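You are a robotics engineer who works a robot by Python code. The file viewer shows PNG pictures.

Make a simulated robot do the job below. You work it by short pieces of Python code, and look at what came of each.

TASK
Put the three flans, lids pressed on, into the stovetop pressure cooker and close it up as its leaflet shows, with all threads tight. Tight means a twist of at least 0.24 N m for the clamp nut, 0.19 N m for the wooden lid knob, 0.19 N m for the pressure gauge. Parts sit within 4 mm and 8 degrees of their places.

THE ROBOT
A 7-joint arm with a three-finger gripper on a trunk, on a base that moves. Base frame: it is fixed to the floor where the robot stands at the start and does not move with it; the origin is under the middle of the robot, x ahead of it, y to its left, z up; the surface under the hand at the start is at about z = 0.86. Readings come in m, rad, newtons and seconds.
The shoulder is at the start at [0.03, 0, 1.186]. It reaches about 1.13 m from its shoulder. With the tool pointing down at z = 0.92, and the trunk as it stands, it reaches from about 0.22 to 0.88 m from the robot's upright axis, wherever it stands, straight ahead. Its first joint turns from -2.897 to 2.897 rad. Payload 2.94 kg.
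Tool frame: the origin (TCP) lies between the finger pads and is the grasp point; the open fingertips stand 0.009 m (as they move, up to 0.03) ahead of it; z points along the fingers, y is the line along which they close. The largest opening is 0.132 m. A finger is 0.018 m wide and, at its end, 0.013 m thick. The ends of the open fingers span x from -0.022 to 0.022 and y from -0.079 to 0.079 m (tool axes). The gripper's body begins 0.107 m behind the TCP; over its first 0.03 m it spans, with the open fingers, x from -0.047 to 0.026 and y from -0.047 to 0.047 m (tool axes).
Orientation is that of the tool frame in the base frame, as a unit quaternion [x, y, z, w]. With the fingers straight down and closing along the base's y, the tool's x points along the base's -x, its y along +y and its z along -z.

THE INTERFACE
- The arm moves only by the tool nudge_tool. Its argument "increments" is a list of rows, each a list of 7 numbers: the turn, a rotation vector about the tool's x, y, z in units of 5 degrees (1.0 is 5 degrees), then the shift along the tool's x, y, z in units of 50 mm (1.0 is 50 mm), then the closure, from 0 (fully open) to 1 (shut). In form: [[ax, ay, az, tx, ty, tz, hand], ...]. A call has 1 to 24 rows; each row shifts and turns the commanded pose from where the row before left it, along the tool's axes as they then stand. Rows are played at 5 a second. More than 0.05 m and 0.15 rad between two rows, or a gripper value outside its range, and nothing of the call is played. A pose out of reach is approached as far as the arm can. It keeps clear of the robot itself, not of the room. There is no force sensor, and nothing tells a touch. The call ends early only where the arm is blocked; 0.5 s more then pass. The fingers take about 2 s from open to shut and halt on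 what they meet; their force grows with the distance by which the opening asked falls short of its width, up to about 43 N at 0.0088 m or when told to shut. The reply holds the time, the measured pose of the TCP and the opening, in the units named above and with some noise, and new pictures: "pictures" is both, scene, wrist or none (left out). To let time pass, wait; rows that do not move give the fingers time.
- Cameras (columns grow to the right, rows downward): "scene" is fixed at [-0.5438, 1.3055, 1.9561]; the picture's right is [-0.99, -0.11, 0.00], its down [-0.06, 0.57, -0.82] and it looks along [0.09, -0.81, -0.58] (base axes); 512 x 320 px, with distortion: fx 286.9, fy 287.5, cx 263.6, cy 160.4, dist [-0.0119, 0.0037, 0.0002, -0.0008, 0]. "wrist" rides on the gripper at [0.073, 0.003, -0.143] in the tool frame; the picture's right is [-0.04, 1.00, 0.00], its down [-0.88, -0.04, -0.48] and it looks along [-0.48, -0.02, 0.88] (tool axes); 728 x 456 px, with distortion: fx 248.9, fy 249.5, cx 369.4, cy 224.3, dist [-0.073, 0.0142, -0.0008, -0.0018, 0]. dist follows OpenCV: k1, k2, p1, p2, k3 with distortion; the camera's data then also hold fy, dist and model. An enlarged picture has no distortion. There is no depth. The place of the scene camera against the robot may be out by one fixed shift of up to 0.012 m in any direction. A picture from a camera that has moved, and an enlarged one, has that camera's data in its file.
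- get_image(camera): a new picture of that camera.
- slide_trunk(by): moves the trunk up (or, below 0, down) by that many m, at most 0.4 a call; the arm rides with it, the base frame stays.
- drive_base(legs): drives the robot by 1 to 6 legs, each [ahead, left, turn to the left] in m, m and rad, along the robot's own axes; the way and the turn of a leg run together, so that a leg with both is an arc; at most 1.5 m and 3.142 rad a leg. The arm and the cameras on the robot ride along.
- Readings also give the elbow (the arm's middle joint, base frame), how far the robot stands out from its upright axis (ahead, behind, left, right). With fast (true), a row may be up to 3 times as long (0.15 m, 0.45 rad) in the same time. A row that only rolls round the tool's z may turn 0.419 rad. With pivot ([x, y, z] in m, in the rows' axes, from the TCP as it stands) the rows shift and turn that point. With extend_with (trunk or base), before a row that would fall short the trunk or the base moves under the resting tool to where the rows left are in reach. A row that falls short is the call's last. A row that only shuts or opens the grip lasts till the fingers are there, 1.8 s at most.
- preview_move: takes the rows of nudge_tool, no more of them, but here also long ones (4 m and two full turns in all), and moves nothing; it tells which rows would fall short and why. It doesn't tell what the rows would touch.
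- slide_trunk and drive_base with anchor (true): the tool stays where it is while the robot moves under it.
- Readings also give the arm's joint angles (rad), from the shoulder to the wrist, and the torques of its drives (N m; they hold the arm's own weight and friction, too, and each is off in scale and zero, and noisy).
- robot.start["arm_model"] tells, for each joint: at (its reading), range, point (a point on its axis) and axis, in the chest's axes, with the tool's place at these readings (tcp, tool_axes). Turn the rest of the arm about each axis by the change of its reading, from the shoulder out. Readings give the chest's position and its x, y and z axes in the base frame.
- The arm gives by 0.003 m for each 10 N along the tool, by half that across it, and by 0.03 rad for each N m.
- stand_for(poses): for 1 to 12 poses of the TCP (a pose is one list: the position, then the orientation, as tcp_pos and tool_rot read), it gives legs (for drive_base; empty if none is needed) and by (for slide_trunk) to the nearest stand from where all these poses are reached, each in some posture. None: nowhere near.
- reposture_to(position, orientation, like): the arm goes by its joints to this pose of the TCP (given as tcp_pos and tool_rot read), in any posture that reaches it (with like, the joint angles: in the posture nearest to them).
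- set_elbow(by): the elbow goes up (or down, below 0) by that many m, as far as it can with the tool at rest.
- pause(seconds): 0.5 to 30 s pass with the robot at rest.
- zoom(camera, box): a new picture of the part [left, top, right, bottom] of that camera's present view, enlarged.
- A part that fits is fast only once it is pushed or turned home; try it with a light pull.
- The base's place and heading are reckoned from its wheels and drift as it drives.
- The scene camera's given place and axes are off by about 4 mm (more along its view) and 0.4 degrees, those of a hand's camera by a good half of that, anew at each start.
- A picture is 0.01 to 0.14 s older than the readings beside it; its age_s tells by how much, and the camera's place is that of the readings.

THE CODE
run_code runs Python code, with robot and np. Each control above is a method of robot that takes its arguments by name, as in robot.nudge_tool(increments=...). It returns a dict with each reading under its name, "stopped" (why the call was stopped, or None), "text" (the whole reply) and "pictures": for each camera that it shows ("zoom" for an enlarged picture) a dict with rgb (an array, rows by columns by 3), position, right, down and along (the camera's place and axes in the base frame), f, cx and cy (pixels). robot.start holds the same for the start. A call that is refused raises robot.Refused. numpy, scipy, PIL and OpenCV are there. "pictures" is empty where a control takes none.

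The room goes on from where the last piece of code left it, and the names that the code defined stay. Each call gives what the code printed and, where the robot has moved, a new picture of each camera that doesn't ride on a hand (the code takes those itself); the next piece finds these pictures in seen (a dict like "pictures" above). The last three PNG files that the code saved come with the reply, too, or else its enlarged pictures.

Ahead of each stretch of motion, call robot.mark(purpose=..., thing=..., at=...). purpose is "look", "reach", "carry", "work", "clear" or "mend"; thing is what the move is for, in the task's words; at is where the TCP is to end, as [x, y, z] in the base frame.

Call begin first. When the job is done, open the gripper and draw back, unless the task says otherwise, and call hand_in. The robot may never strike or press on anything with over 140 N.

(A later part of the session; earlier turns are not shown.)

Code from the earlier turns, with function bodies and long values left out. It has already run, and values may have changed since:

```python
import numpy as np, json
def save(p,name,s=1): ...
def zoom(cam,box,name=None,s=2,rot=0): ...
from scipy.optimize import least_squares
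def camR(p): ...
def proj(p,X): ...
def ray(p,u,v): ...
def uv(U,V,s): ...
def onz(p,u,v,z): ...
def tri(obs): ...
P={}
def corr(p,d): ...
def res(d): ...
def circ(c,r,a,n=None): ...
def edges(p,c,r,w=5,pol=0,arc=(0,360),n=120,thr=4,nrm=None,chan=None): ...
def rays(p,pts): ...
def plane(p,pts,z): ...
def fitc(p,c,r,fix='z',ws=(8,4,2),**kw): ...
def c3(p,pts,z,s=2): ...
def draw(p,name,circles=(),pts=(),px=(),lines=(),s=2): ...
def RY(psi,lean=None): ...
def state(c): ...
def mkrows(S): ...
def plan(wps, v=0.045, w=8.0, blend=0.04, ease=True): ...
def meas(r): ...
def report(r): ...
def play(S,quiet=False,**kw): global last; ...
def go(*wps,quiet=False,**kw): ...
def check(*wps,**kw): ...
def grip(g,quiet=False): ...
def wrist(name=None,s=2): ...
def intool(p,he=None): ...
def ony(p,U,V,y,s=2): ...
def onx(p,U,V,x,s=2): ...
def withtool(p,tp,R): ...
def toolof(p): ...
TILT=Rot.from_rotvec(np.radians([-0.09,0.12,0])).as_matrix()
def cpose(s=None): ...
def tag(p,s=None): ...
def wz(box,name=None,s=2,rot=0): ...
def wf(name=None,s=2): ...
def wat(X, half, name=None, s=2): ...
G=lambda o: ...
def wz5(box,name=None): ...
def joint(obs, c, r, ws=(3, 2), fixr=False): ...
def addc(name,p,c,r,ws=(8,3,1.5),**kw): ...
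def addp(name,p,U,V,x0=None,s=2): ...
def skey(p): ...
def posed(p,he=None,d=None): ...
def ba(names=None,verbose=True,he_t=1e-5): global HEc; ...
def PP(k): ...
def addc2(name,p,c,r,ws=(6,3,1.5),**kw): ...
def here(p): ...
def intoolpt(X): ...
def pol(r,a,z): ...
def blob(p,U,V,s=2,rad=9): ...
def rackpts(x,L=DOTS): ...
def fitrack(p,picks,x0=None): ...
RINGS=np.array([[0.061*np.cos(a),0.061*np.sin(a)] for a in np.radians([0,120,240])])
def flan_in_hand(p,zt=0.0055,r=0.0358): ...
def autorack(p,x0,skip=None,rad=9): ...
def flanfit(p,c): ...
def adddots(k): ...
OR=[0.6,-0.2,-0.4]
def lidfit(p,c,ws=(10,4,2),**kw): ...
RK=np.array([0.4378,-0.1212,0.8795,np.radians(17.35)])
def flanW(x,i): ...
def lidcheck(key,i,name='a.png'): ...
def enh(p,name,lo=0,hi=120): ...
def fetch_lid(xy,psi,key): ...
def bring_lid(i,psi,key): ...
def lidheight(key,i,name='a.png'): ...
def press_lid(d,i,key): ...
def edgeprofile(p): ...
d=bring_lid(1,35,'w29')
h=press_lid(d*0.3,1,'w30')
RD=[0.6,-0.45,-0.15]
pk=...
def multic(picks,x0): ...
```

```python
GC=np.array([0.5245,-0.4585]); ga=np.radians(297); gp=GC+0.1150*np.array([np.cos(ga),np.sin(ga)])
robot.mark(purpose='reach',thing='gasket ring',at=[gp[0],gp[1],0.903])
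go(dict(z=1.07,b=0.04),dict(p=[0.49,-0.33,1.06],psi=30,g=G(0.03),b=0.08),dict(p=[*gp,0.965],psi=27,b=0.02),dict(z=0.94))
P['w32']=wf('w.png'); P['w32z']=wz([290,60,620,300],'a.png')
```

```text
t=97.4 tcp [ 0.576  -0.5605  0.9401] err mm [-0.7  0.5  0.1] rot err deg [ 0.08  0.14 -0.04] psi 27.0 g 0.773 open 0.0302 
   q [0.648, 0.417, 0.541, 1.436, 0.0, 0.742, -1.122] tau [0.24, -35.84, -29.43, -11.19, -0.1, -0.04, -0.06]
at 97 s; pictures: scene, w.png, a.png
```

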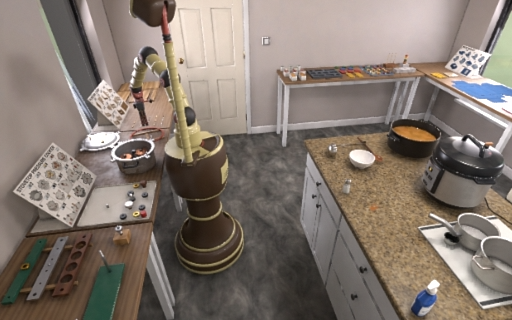

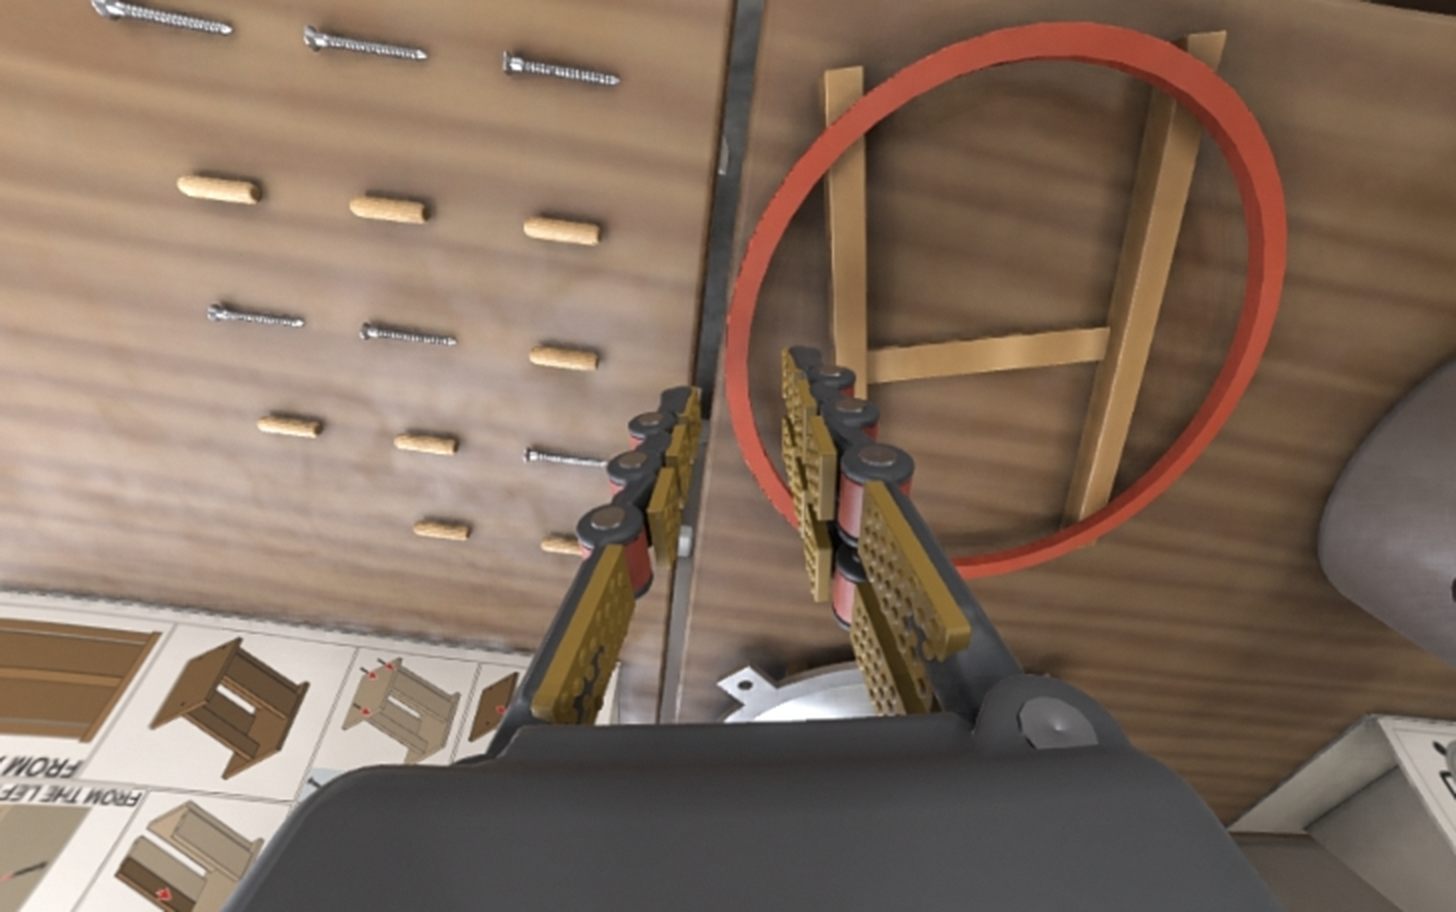

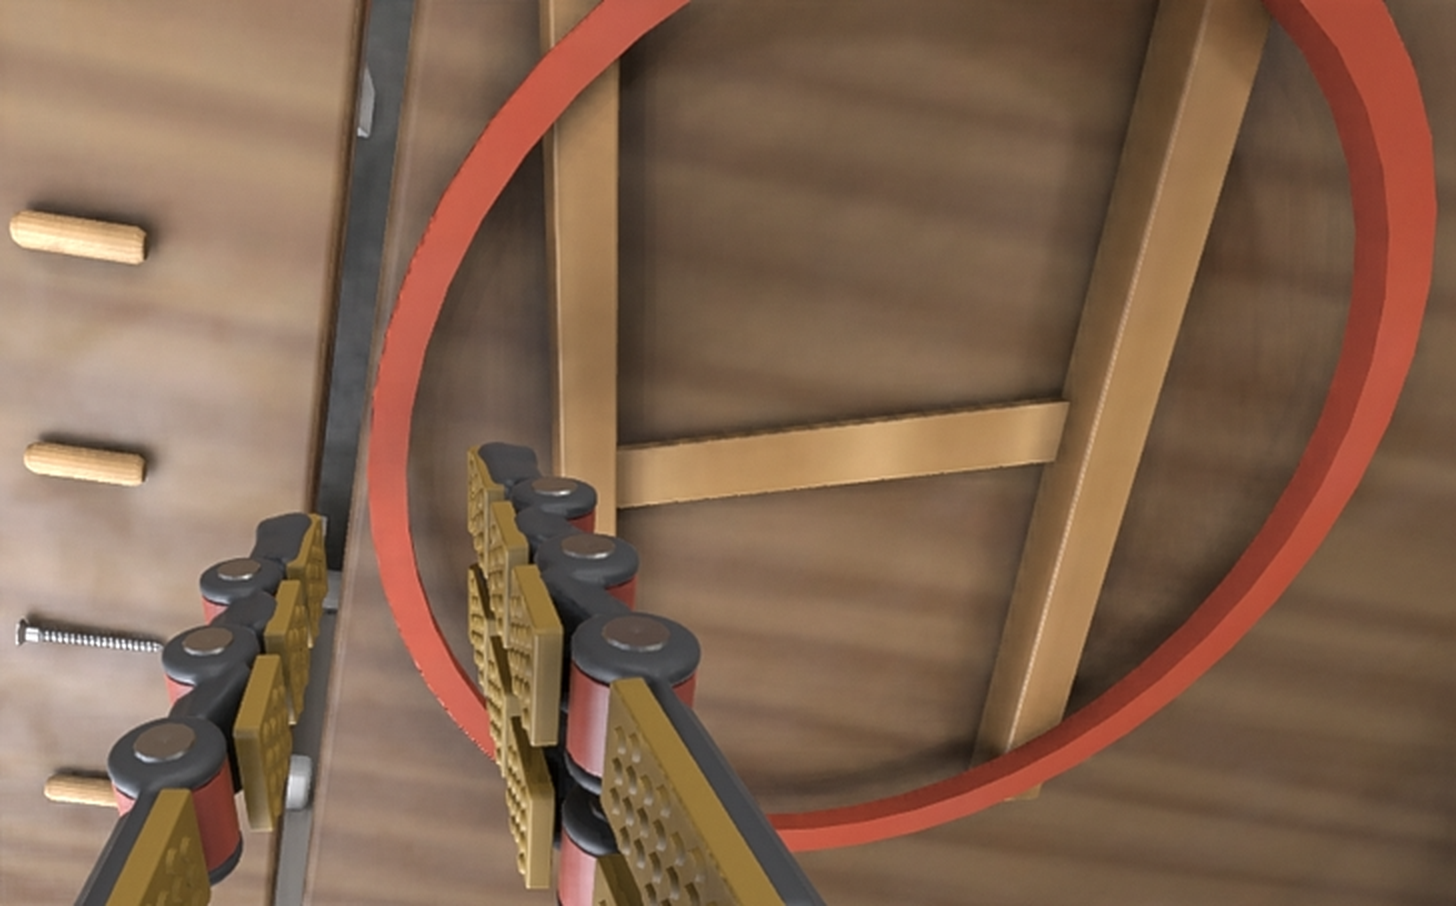

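```python
P['w32g']=wz([355,0,655,300]); p=here(P['w32g'])
for z in (0.881,0.883):
    c,r=fitc(p,[*GC,z],0.1195,ws=(8,4,2),chan=RD,pol=-1,thr=2); print(c,r,fitc.info)
co,ro=c,r
ci,ri=fitc(p,c,0.1115,ws=(4,2),chan=RD,pol=1,thr=2,arc=(215,330)); print('inner',ci,ri,fitc.info)
print('inner, same centre',np.median(np.hypot(*(plane(p,fitc.e,c[2])-c)[:,:2].T)))
for k in ('w4_gask','w5_gask','w1_gask'):
    for z in (0.881,0.883):
        c2,r2=fitc(PP(k),[*GC,z],0.1195,ws=(6,3,2),chan=RD,pol=-1,thr=2,arc=(205,370)); print(k,c2,r2,fitc.info)
draw(p,'a.png',[(co,ro),(co,0.1115),(co-[0,0,0.007],0.1115)])
```

```text
[ 0.5253 -0.4594  0.881 ] 0.12094105054332022 n=104/105 rms=0.15mm
[ 0.5252 -0.4607  0.883 ] 0.11974574676382461 n=104/105 rms=0.15mm
inner [ 0.525  -0.4616  0.883 ] 0.10945265310468356 n=115/120 rms=0.14mm
inner, same centre 0.11029957794511333
w4_gask [ 0.526  -0.4593  0.881 ] 0.12080230313846728 n=120/120 rms=0.14mm
w4_gask [ 0.5252 -0.4575  0.883 ] 0.12019342778901328 n=120/120 rms=0.13mm
w5_gask [ 0.526  -0.4611  0.881 ] 0.12108209310194258 n=119/120 rms=0.15mm
w5_gask [ 0.5246 -0.4583  0.883 ] 0.1200780564153879 n=119/120 rms=0.15mm
w1_gask [ 0.5252 -0.4591  0.881 ] 0.1205540110898835 n=120/120 rms=0.13mm
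w1_gask [ 0.5248 -0.4571  0.883 ] 0.12002127159466663 n=120/120 rms=0.13mm
at 97 s; pictures: a.png
```

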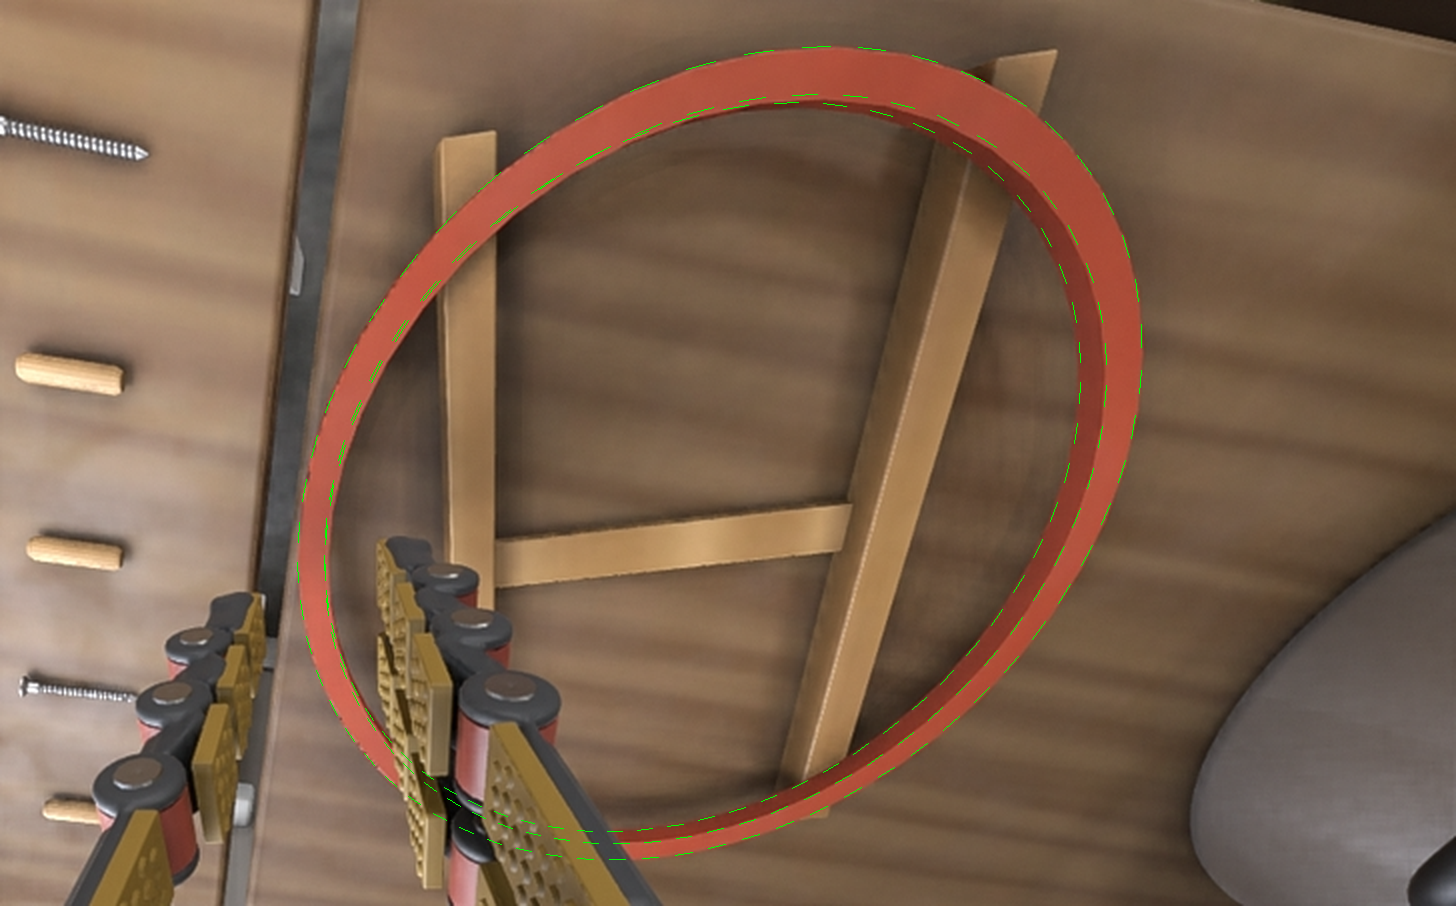

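```python
gp=np.array([0.5252,-0.4604])+0.1144*np.array([np.cos(ga),np.sin(ga)])
go(dict(p=[*gp,0.9025],g=G(0.024)),v=0.02,quiet=True)
grip(1.0)
def tiltfit(p,c,r,n=(0,0,1),ws=(10,5,2),**kw):
    x=np.r_[c,n[0]/n[2],n[1]/n[2]]
    for w in ws:
        nn=np.r_[x[3:5],1]; e=edges(p,x[:3],r,w=w,nrm=nn,**kw); d=rays(p,e); o=np.asarray(p['position'])
        def f(x):
            nn=np.r_[x[3:5],1]; X=o+d*(((x[:3]-o)@nn)/(d@nn))[:,None]; return np.linalg.norm(X-x[:3],axis=1)-r
        s=least_squares(f,x,loss='cauchy',f_scale=0.0004,x_scale=0.001); x=s.x
    ok=np.abs(s.fun)<0.0006; tiltfit.info='n=%d/%d rms=%.2f'%(ok.sum(),len(e),1000*np.sqrt(np.mean(s.fun[ok]**2)))
    nn=np.r_[x[3:5],1]; return x[:3],nn/np.linalg.norm(nn)
P['w33']=wz([355,0,700,345]); p=here(P['w33'])
c,n=tiltfit(p,[0.5252,-0.4604,0.8827],0.120,chan=RD,pol=-1,thr=2); print(c,n,tiltfit.info,intoolpt(c)); draw(p,'a.png',[(c,0.12,n)])
gin=intoolpt(c)
```

```text
t=99.5 tcp [ 0.5753 -0.5631  0.903 ] err mm [-1.8 -0.8  0.5] rot err deg [0.28 0.3  0.07] psi 27.0 g 1.000 open 0.0107 
   q [0.651, 0.473, 0.564, 1.414, 0.0, 0.695, -1.124] tau [0.72, -36.92, -29.74, -10.77, -0.09, -0.06, -0.12]
[ 0.5263 -0.4604  0.8821] [-0.0039  0.0006  1.    ] n=90/91 rms=0.14 [-0.001   0.1139  0.0204]
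at 100 s; pictures: scene, a.png
```

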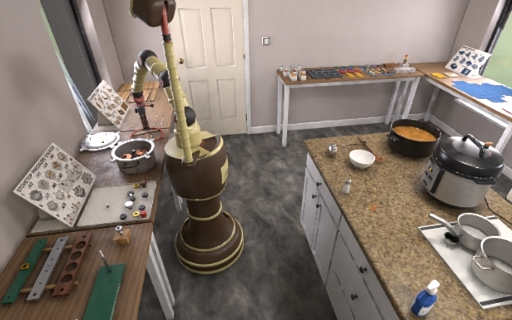

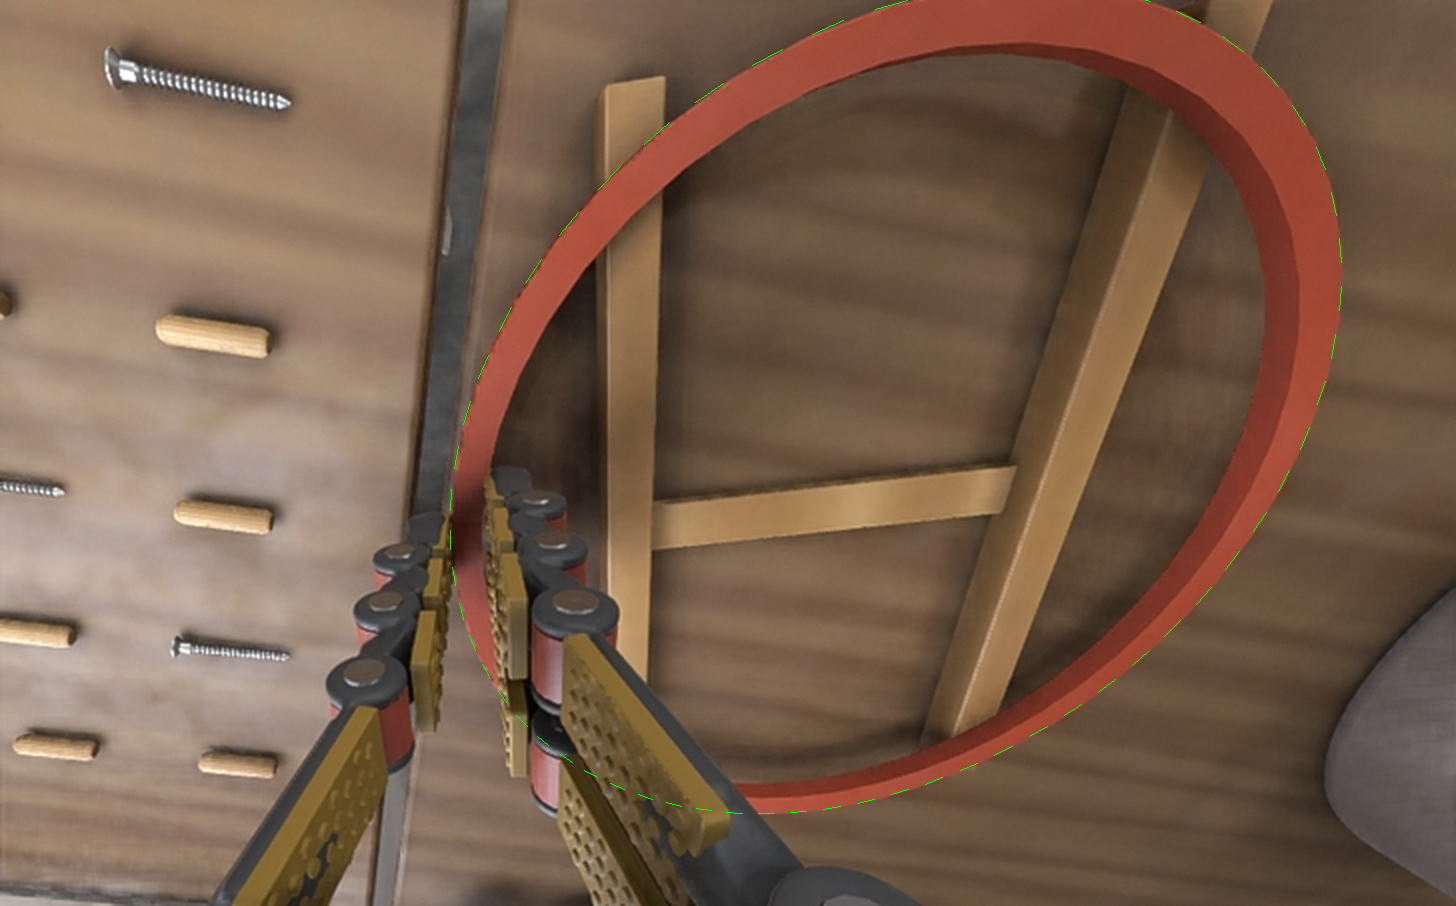

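```python
robot.mark(purpose='carry',thing='gasket ring',at=[0.470,-0.231,1.009])
go(dict(z=0.93,v=0.02,b=0),dict(z=1.07),v=0.035)
P['w34']=wz([355,0,700,345]); p=here(P['w34']); t,R=cpose()
c,n=tiltfit(p,t+R@gin,0.120,ws=(25,12,5,2),chan=RD,pol=-1,thr=2); print(c,n,tiltfit.info,intoolpt(c),np.degrees(np.arccos(n[2]))); draw(p,'a.png',[(c,0.12,n)])
```

```text
t=101.4 tcp [ 0.5755 -0.5644  1.0707] err mm [-1.6 -2.1  0.7] rot err deg [-0.05  0.22  0.29] psi 27.0 g 1.000 open 0.0107 
   q [0.651, 0.293, 0.442, 1.436, -0.002, 0.97, -1.124] tau [0.38, -33.78, -30.38, -13.56, -0.07, -0.03, 0.0]
[ 0.5264 -0.4604  1.0496] [-0.0041  0.0014  1.    ] n=89/92 rms=0.14 [-0.0011  0.1138  0.0203] 0.250665195876598
at 101 s; pictures: scene, a.png
```

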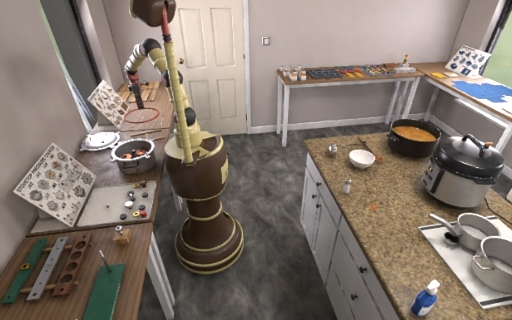

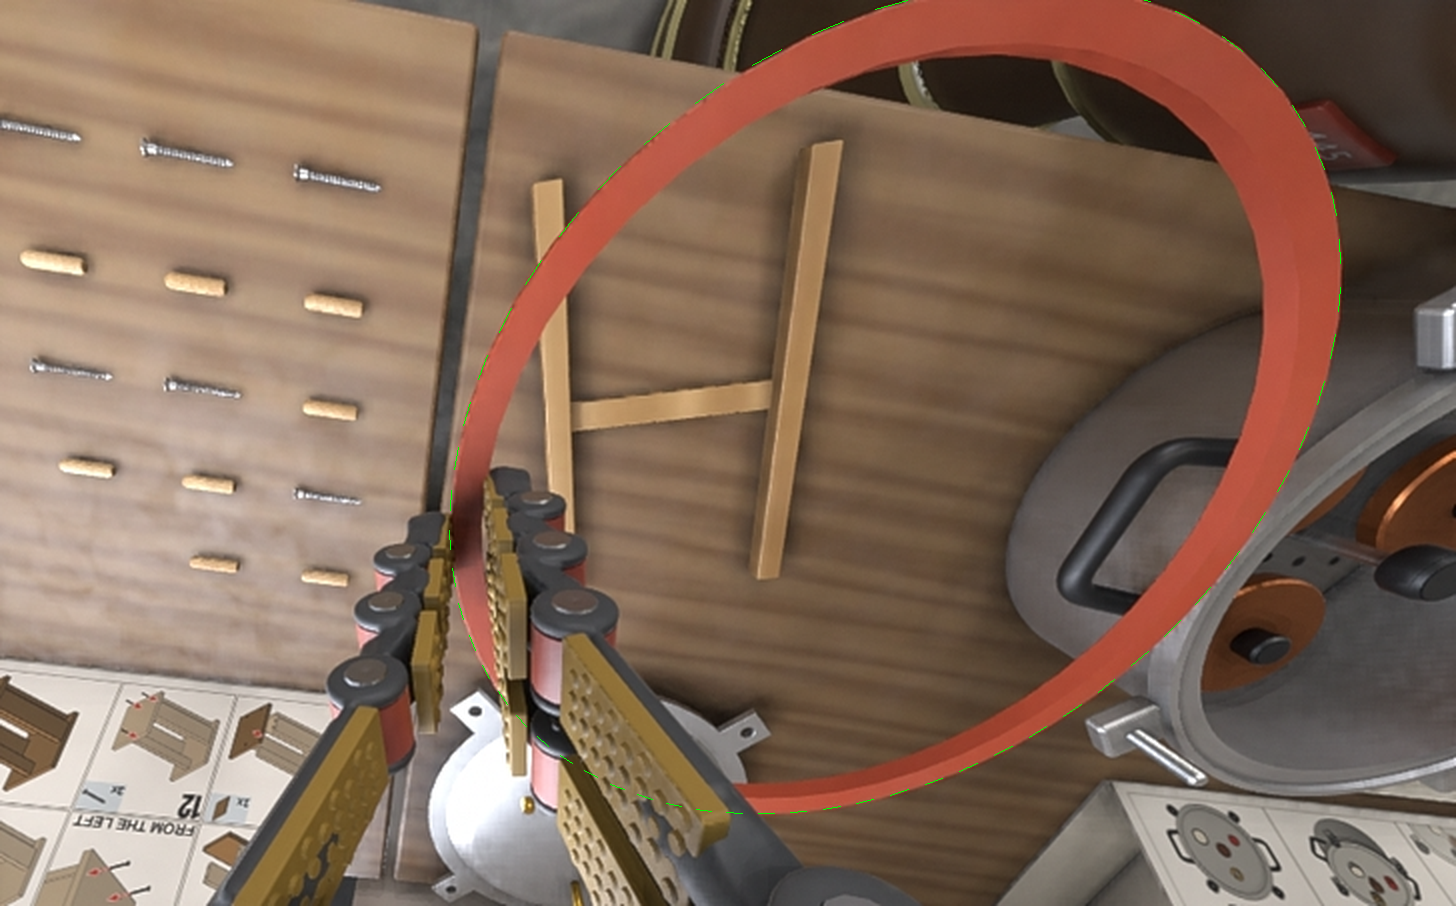

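```python
POT=np.array([0.4372,-0.1213])
tg=np.r_[POT,0]-TILT@RY(20)@gin
go(dict(p=[tg[0],tg[1],1.065],psi=20,b=0.025),dict(z=1.023,v=0.02))
P['w35']=wz([345,0,700,345]); p=here(P['w35']); t,R=cpose()
c,n=tiltfit(p,t+R@gin,0.120,ws=(4,2),chan=RD,pol=-1,thr=2); print(c,n,tiltfit.info,intoolpt(c))
draw(p,'a.png',[(c,0.12,n),([*POT,0.9794],0.1106),([*POT,0.9825],0.1267)])
P['w35f']=wf('w.png')
```

```text
t=104.6 tcp [ 0.4745 -0.2304  1.0244] err mm [-0.8 -1.8  1.4] rot err deg [ 0.04 -0.23  0.04] psi 20.0 g 1.000 open 0.0107 
   q [0.099, -0.173, 0.63, 2.016, 0.0, 0.665, -0.452] tau [0.45, -18.17, -23.49, -10.95, -0.08, 0.05, 0.03]
[ 0.4373 -0.1213  1.0022] [-0.0038  0.0035  1.    ] n=88/89 rms=0.18 [-0.0011  0.1139  0.0207]
at 105 s; pictures: scene, a.png, w.png
```

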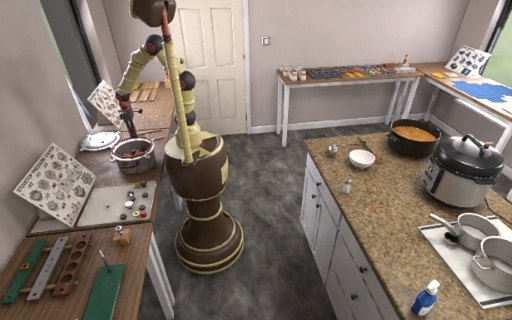

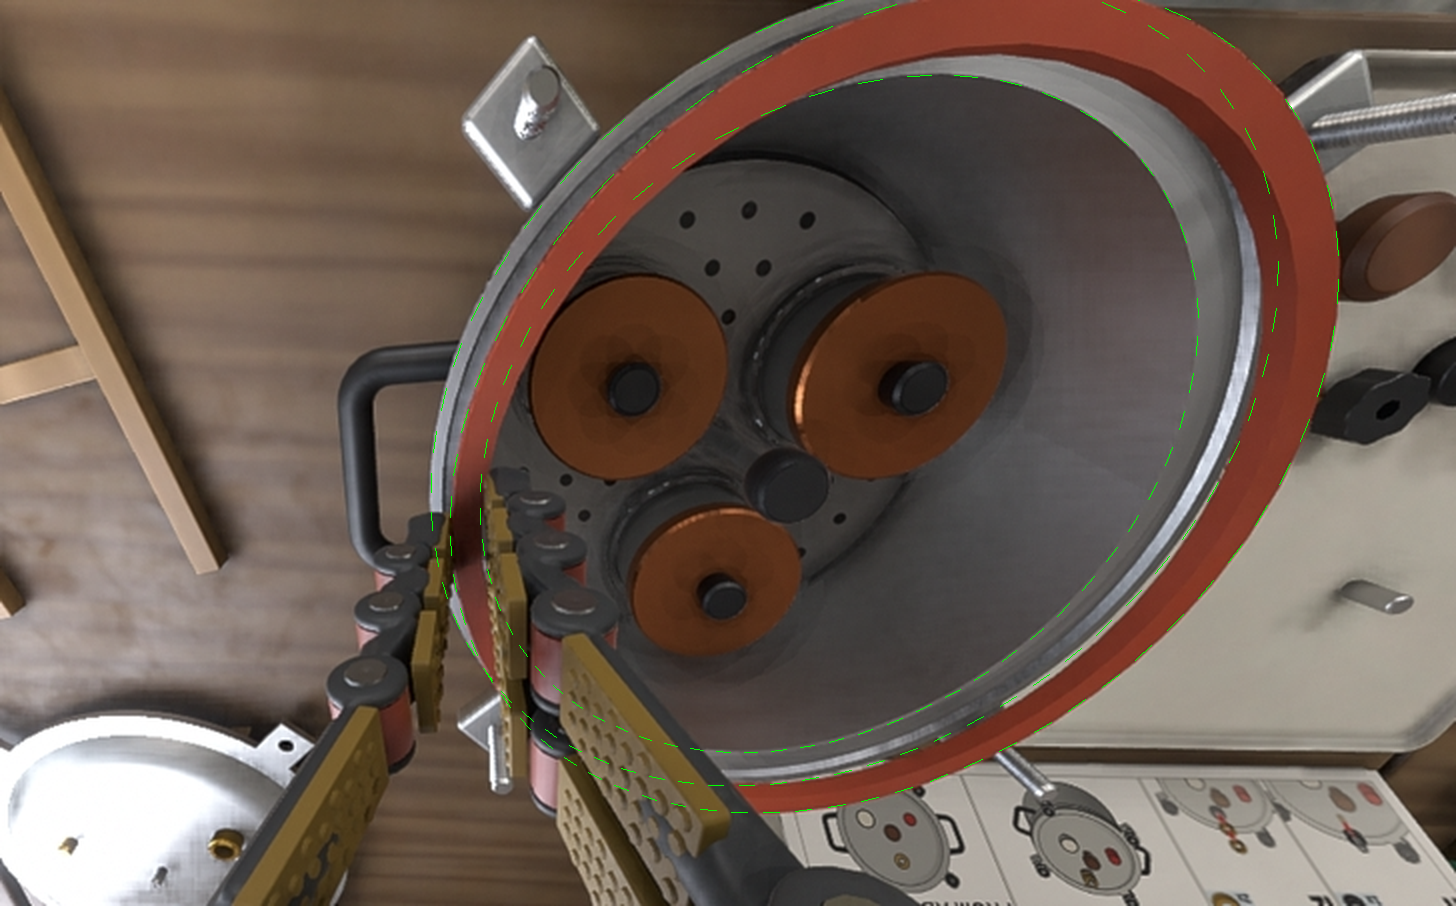

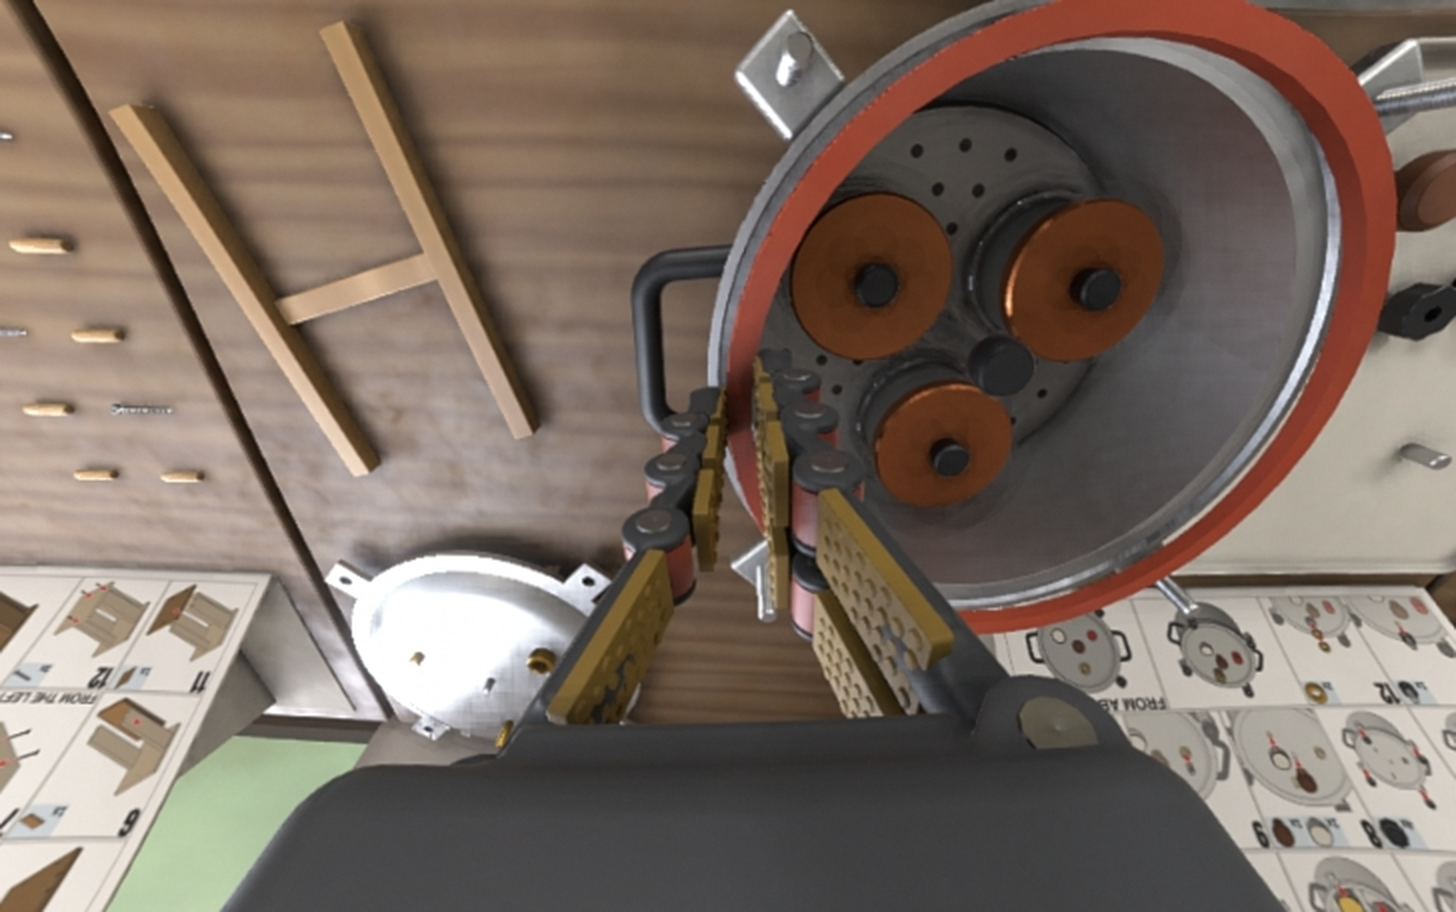

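```python
def potfit(p,sets,x0,ws=(4,2,1.5)):
    # sets: (radius, dz from ledge, edge kwargs); returns centre x,y and ledge z
    x=np.array(x0,float)
    for w in ws:
        E=[edges(p,x+[0,0,dz],r,w=w,**kw) for r,dz,kw in sets]
        def f(x): return np.concatenate([np.hypot(*(plane(p,e,x[2]+dz)[:,:2]-x[:2]).T)-r for (r,dz,kw),e in zip(sets,E)])
        s=least_squares(f,x,loss='cauchy',f_scale=0.0003,x_scale=0.001); x=s.x
    print('pot',x,'n',len(s.fun),'med mm',round(1000*np.median(np.abs(s.fun)),2)); return x
x=potfit(p,[(0.1106,0,dict(arc=(10,185),pol=1)),(0.1267,0.0031,dict(arc=(215,280)))],[*POT,0.9794])
print((x-c)*1000)
xr=autorack(p,RK,rad=7)
for i in range(3):
    f=flanW(xr,i); c1,_=fitc(p,f+[0,0,0.003],0.0388,fix='r',ws=(5,2,1.5),chan=OR,pol=-1,thr=2); print(i,((c1-rackpts(xr,RINGS)[i])*1000).round(1),fitc.info)
P['w35_lid']=wz([155,265,335,380],'a.png')
```

```text
pot [ 0.4367 -0.1218  0.9787] n 216 med mm 0.19
[ -0.5947  -0.5487 -23.5328]
8 dots rack [ 0.4372 -0.1212  0.8785] yaw 16.88 rms px 0.17
0 [ 0.3  0.1 45.1] n=103/109 rms=0.22mm
1 [ 0.7  0.4 45.9] n=107/110 rms=0.23mm
2 [ 2.3  2.5 41.3] n=114/117 rms=0.16mm
at 105 s; pictures: a.png
```

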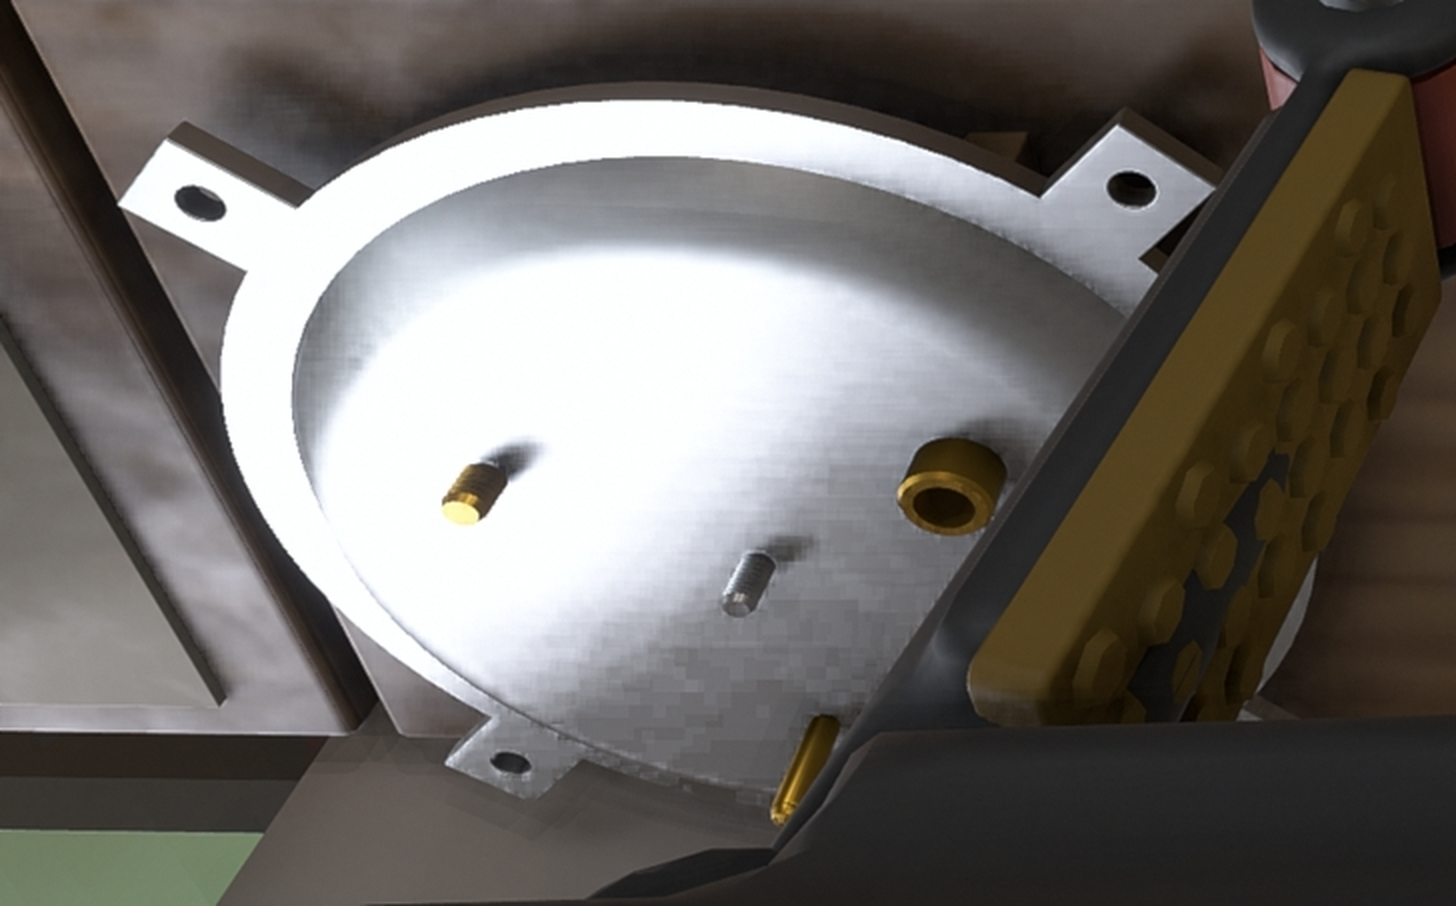

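```python
go(dict(dp=[-0.0003,-0.0003,0],z=1.013,b=0),dict(z=1.0062),v=0.006)
P['w36']=wz([345,0,700,345]); p=here(P['w36']); t,R=cpose()
c,n=tiltfit(p,t+R@gin,0.120,ws=(4,2),chan=RD,pol=-1,thr=2); print(c,n,tiltfit.info,intoolpt(c))
x=potfit(p,[(0.1106,0,dict(arc=(10,185),pol=1)),(0.1267,0.0031,dict(arc=(215,280)))],[*POT,0.978]); print((c-x)*1000)
draw(p,'a.png',[(x,0.1106),(x+[0,0,0.0031],0.1267)])
P['s36']=zoom('scene',[105,130,165,170],'b.png',3)
```

```text
t=105.6 tcp [ 0.4739 -0.2306  1.0087] err mm [-1.1 -1.7  2.5] rot err deg [0.09 0.13 0.28] psi 20.0 g 1.000 open 0.0107 
   q [0.101, -0.152, 0.649, 2.012, 0.005, 0.63, -0.457] tau [2.25, -16.65, -20.16, -9.35, -0.69, -0.57, 0.08]
[ 0.4371 -0.1216  0.9855] [-0.0029  0.0031  1.    ] n=88/89 rms=0.15 [-0.0012  0.1138  0.0206]
pot [ 0.4375 -0.1225  0.9794] n 176 med mm 0.15
[-0.3778  0.946   6.1345]
at 106 s; pictures: scene, a.png, b.png
```

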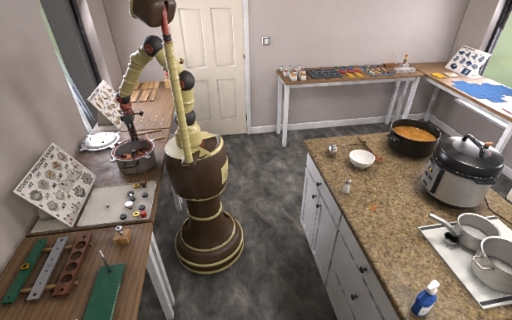

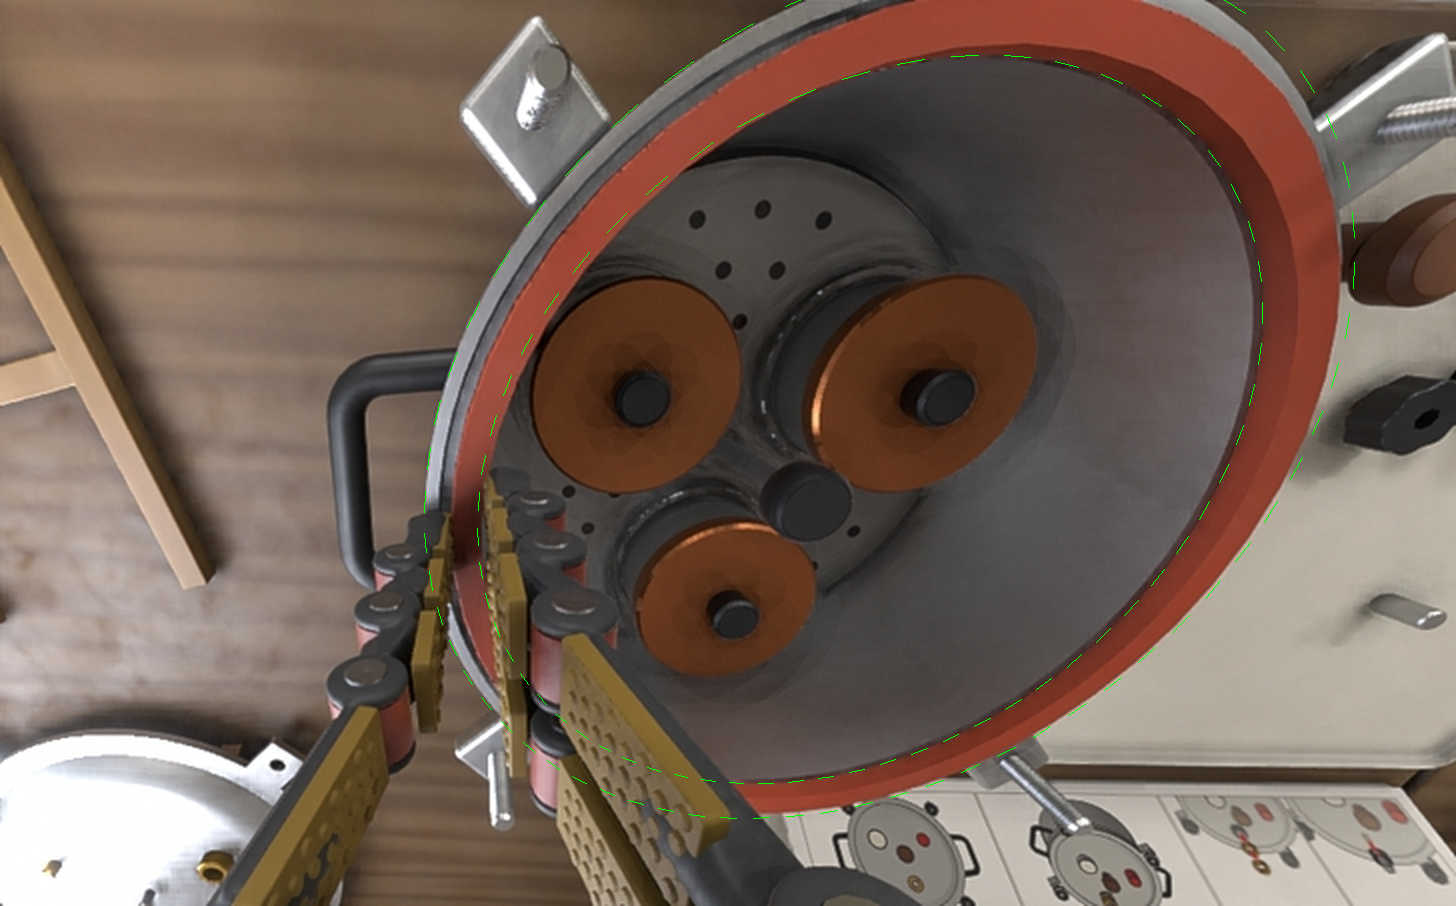

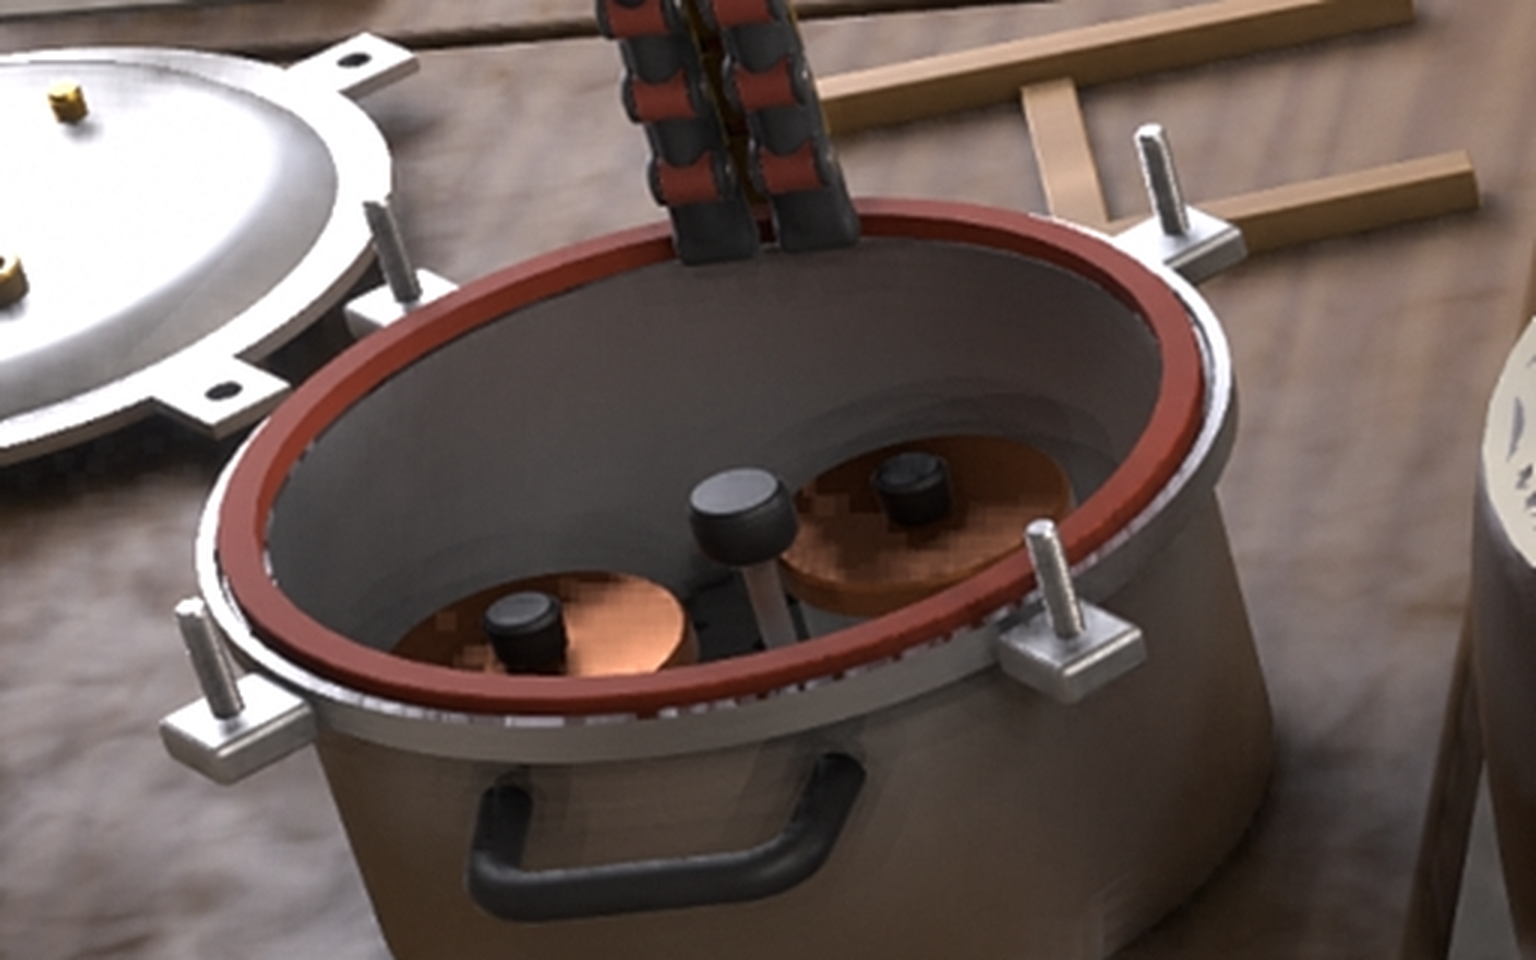

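```python
x=potfit(p,[(0.1267,0.0031,dict(arc=(165,280))),(0.1267,0.0031,dict(arc=(135,165),n=40))],[0.437,-0.1218,0.977],ws=(3,1.5)); print((c-x)*1000)
xr=autorack(p,RK-[0,0,0.0025,0],rad=7)
draw(p,'a.png',[(x,0.1106),(x+[0,0,0.0031],0.1267),(x+[0,0,0.0031],0.1212)])
```

```text
pot [ 0.4377 -0.1226  0.977 ] n 109 med mm 0.06
[-0.5439  1.0244  8.5048]
8 dots rack [ 0.4378 -0.1218  0.8754] yaw 16.7 rms px 1.29
at 106 s; pictures: a.png
```

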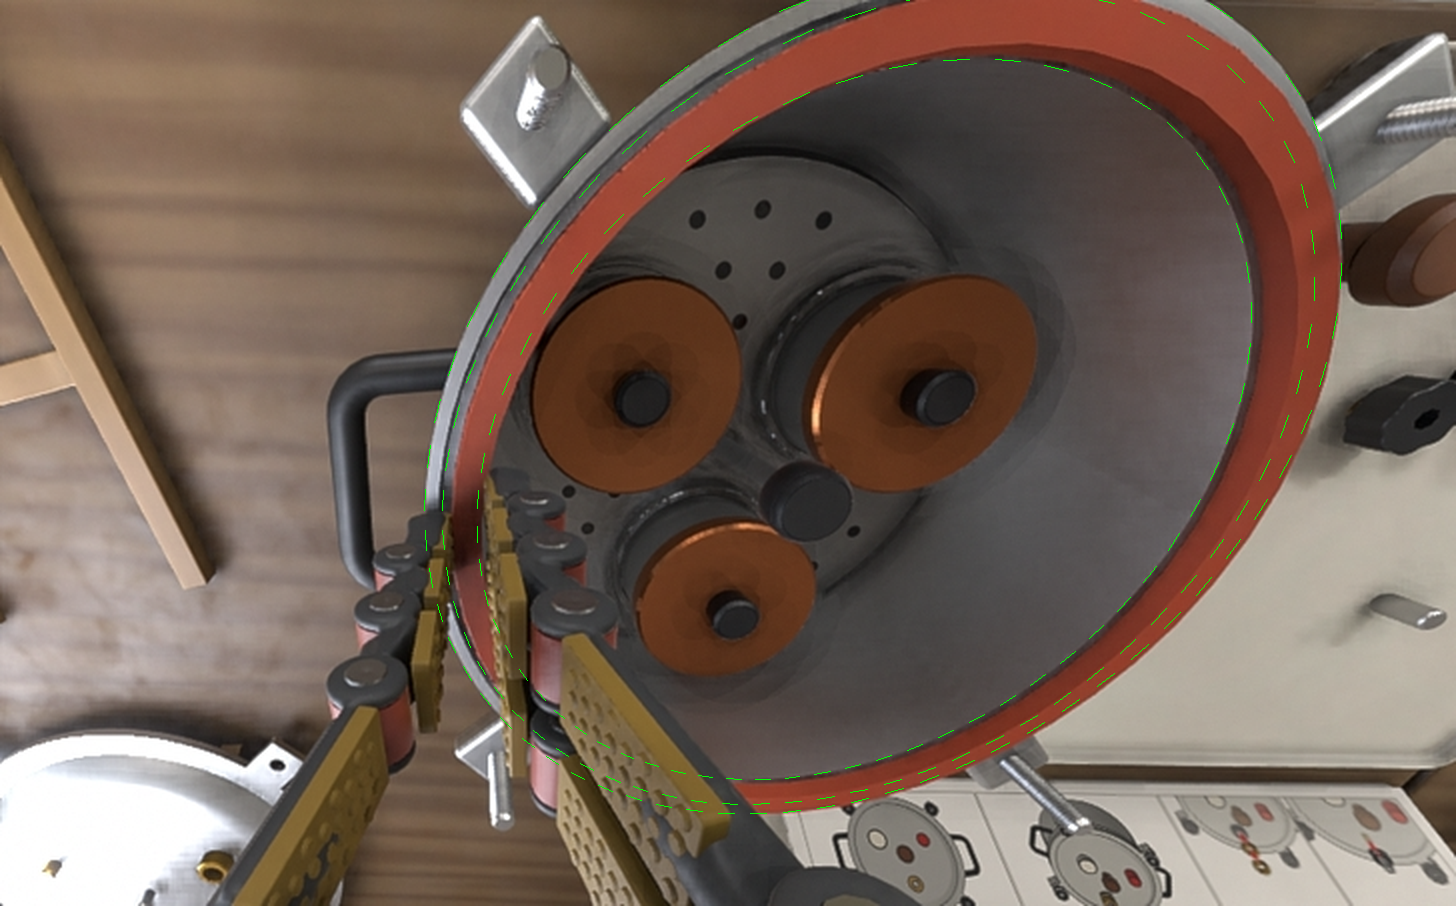

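```python
go(dict(dp=[0.0003,-0.0006,0],z=1.0078),quiet=True)
robot.mark(purpose='clear',thing='gasket ring',at=[0.475,-0.23,1.06])
grip(G(0.022),quiet=True)
go(dict(z=1.065),v=0.03)
P['w37']=wz([330,0,660,320]); p=here(P['w37'])
c,n=tiltfit(p,[*POT,0.9864],0.120,ws=(5,2),chan=RD,pol=-1,thr=2); print(c,n,tiltfit.info)
x=potfit(p,[(0.1267,0.0031,dict(arc=(135,280)))],[0.437,-0.1218,0.979],ws=(3,1.5)); print((c-x)*1000)
draw(p,'a.png',[(c,0.12,n)])
P['s37']=zoom('scene',[105,130,165,170],'b.png',3)
```

```text
t=108.1 tcp [ 0.4736 -0.2297  1.065 ] err mm [-1.7 -0.2  0. ] rot err deg [-0.02  0.11  0.28] psi 20.0 g 0.833 open 0.0218 
   q [0.101, -0.216, 0.572, 2.014, 0.0, 0.77, -0.454] tau [0.4, -17.83, -22.99, -11.28, -0.03, 0.02, -0.04]
[ 0.4371 -0.1223  0.9866] [ 0.0034 -0.0033  1.    ] n=103/103 rms=0.13
pot [ 0.4372 -0.1226  0.9792] n 119 med mm 0.06
[-0.0881  0.3177  7.4581]
at 108 s; pictures: scene, a.png, b.png
```

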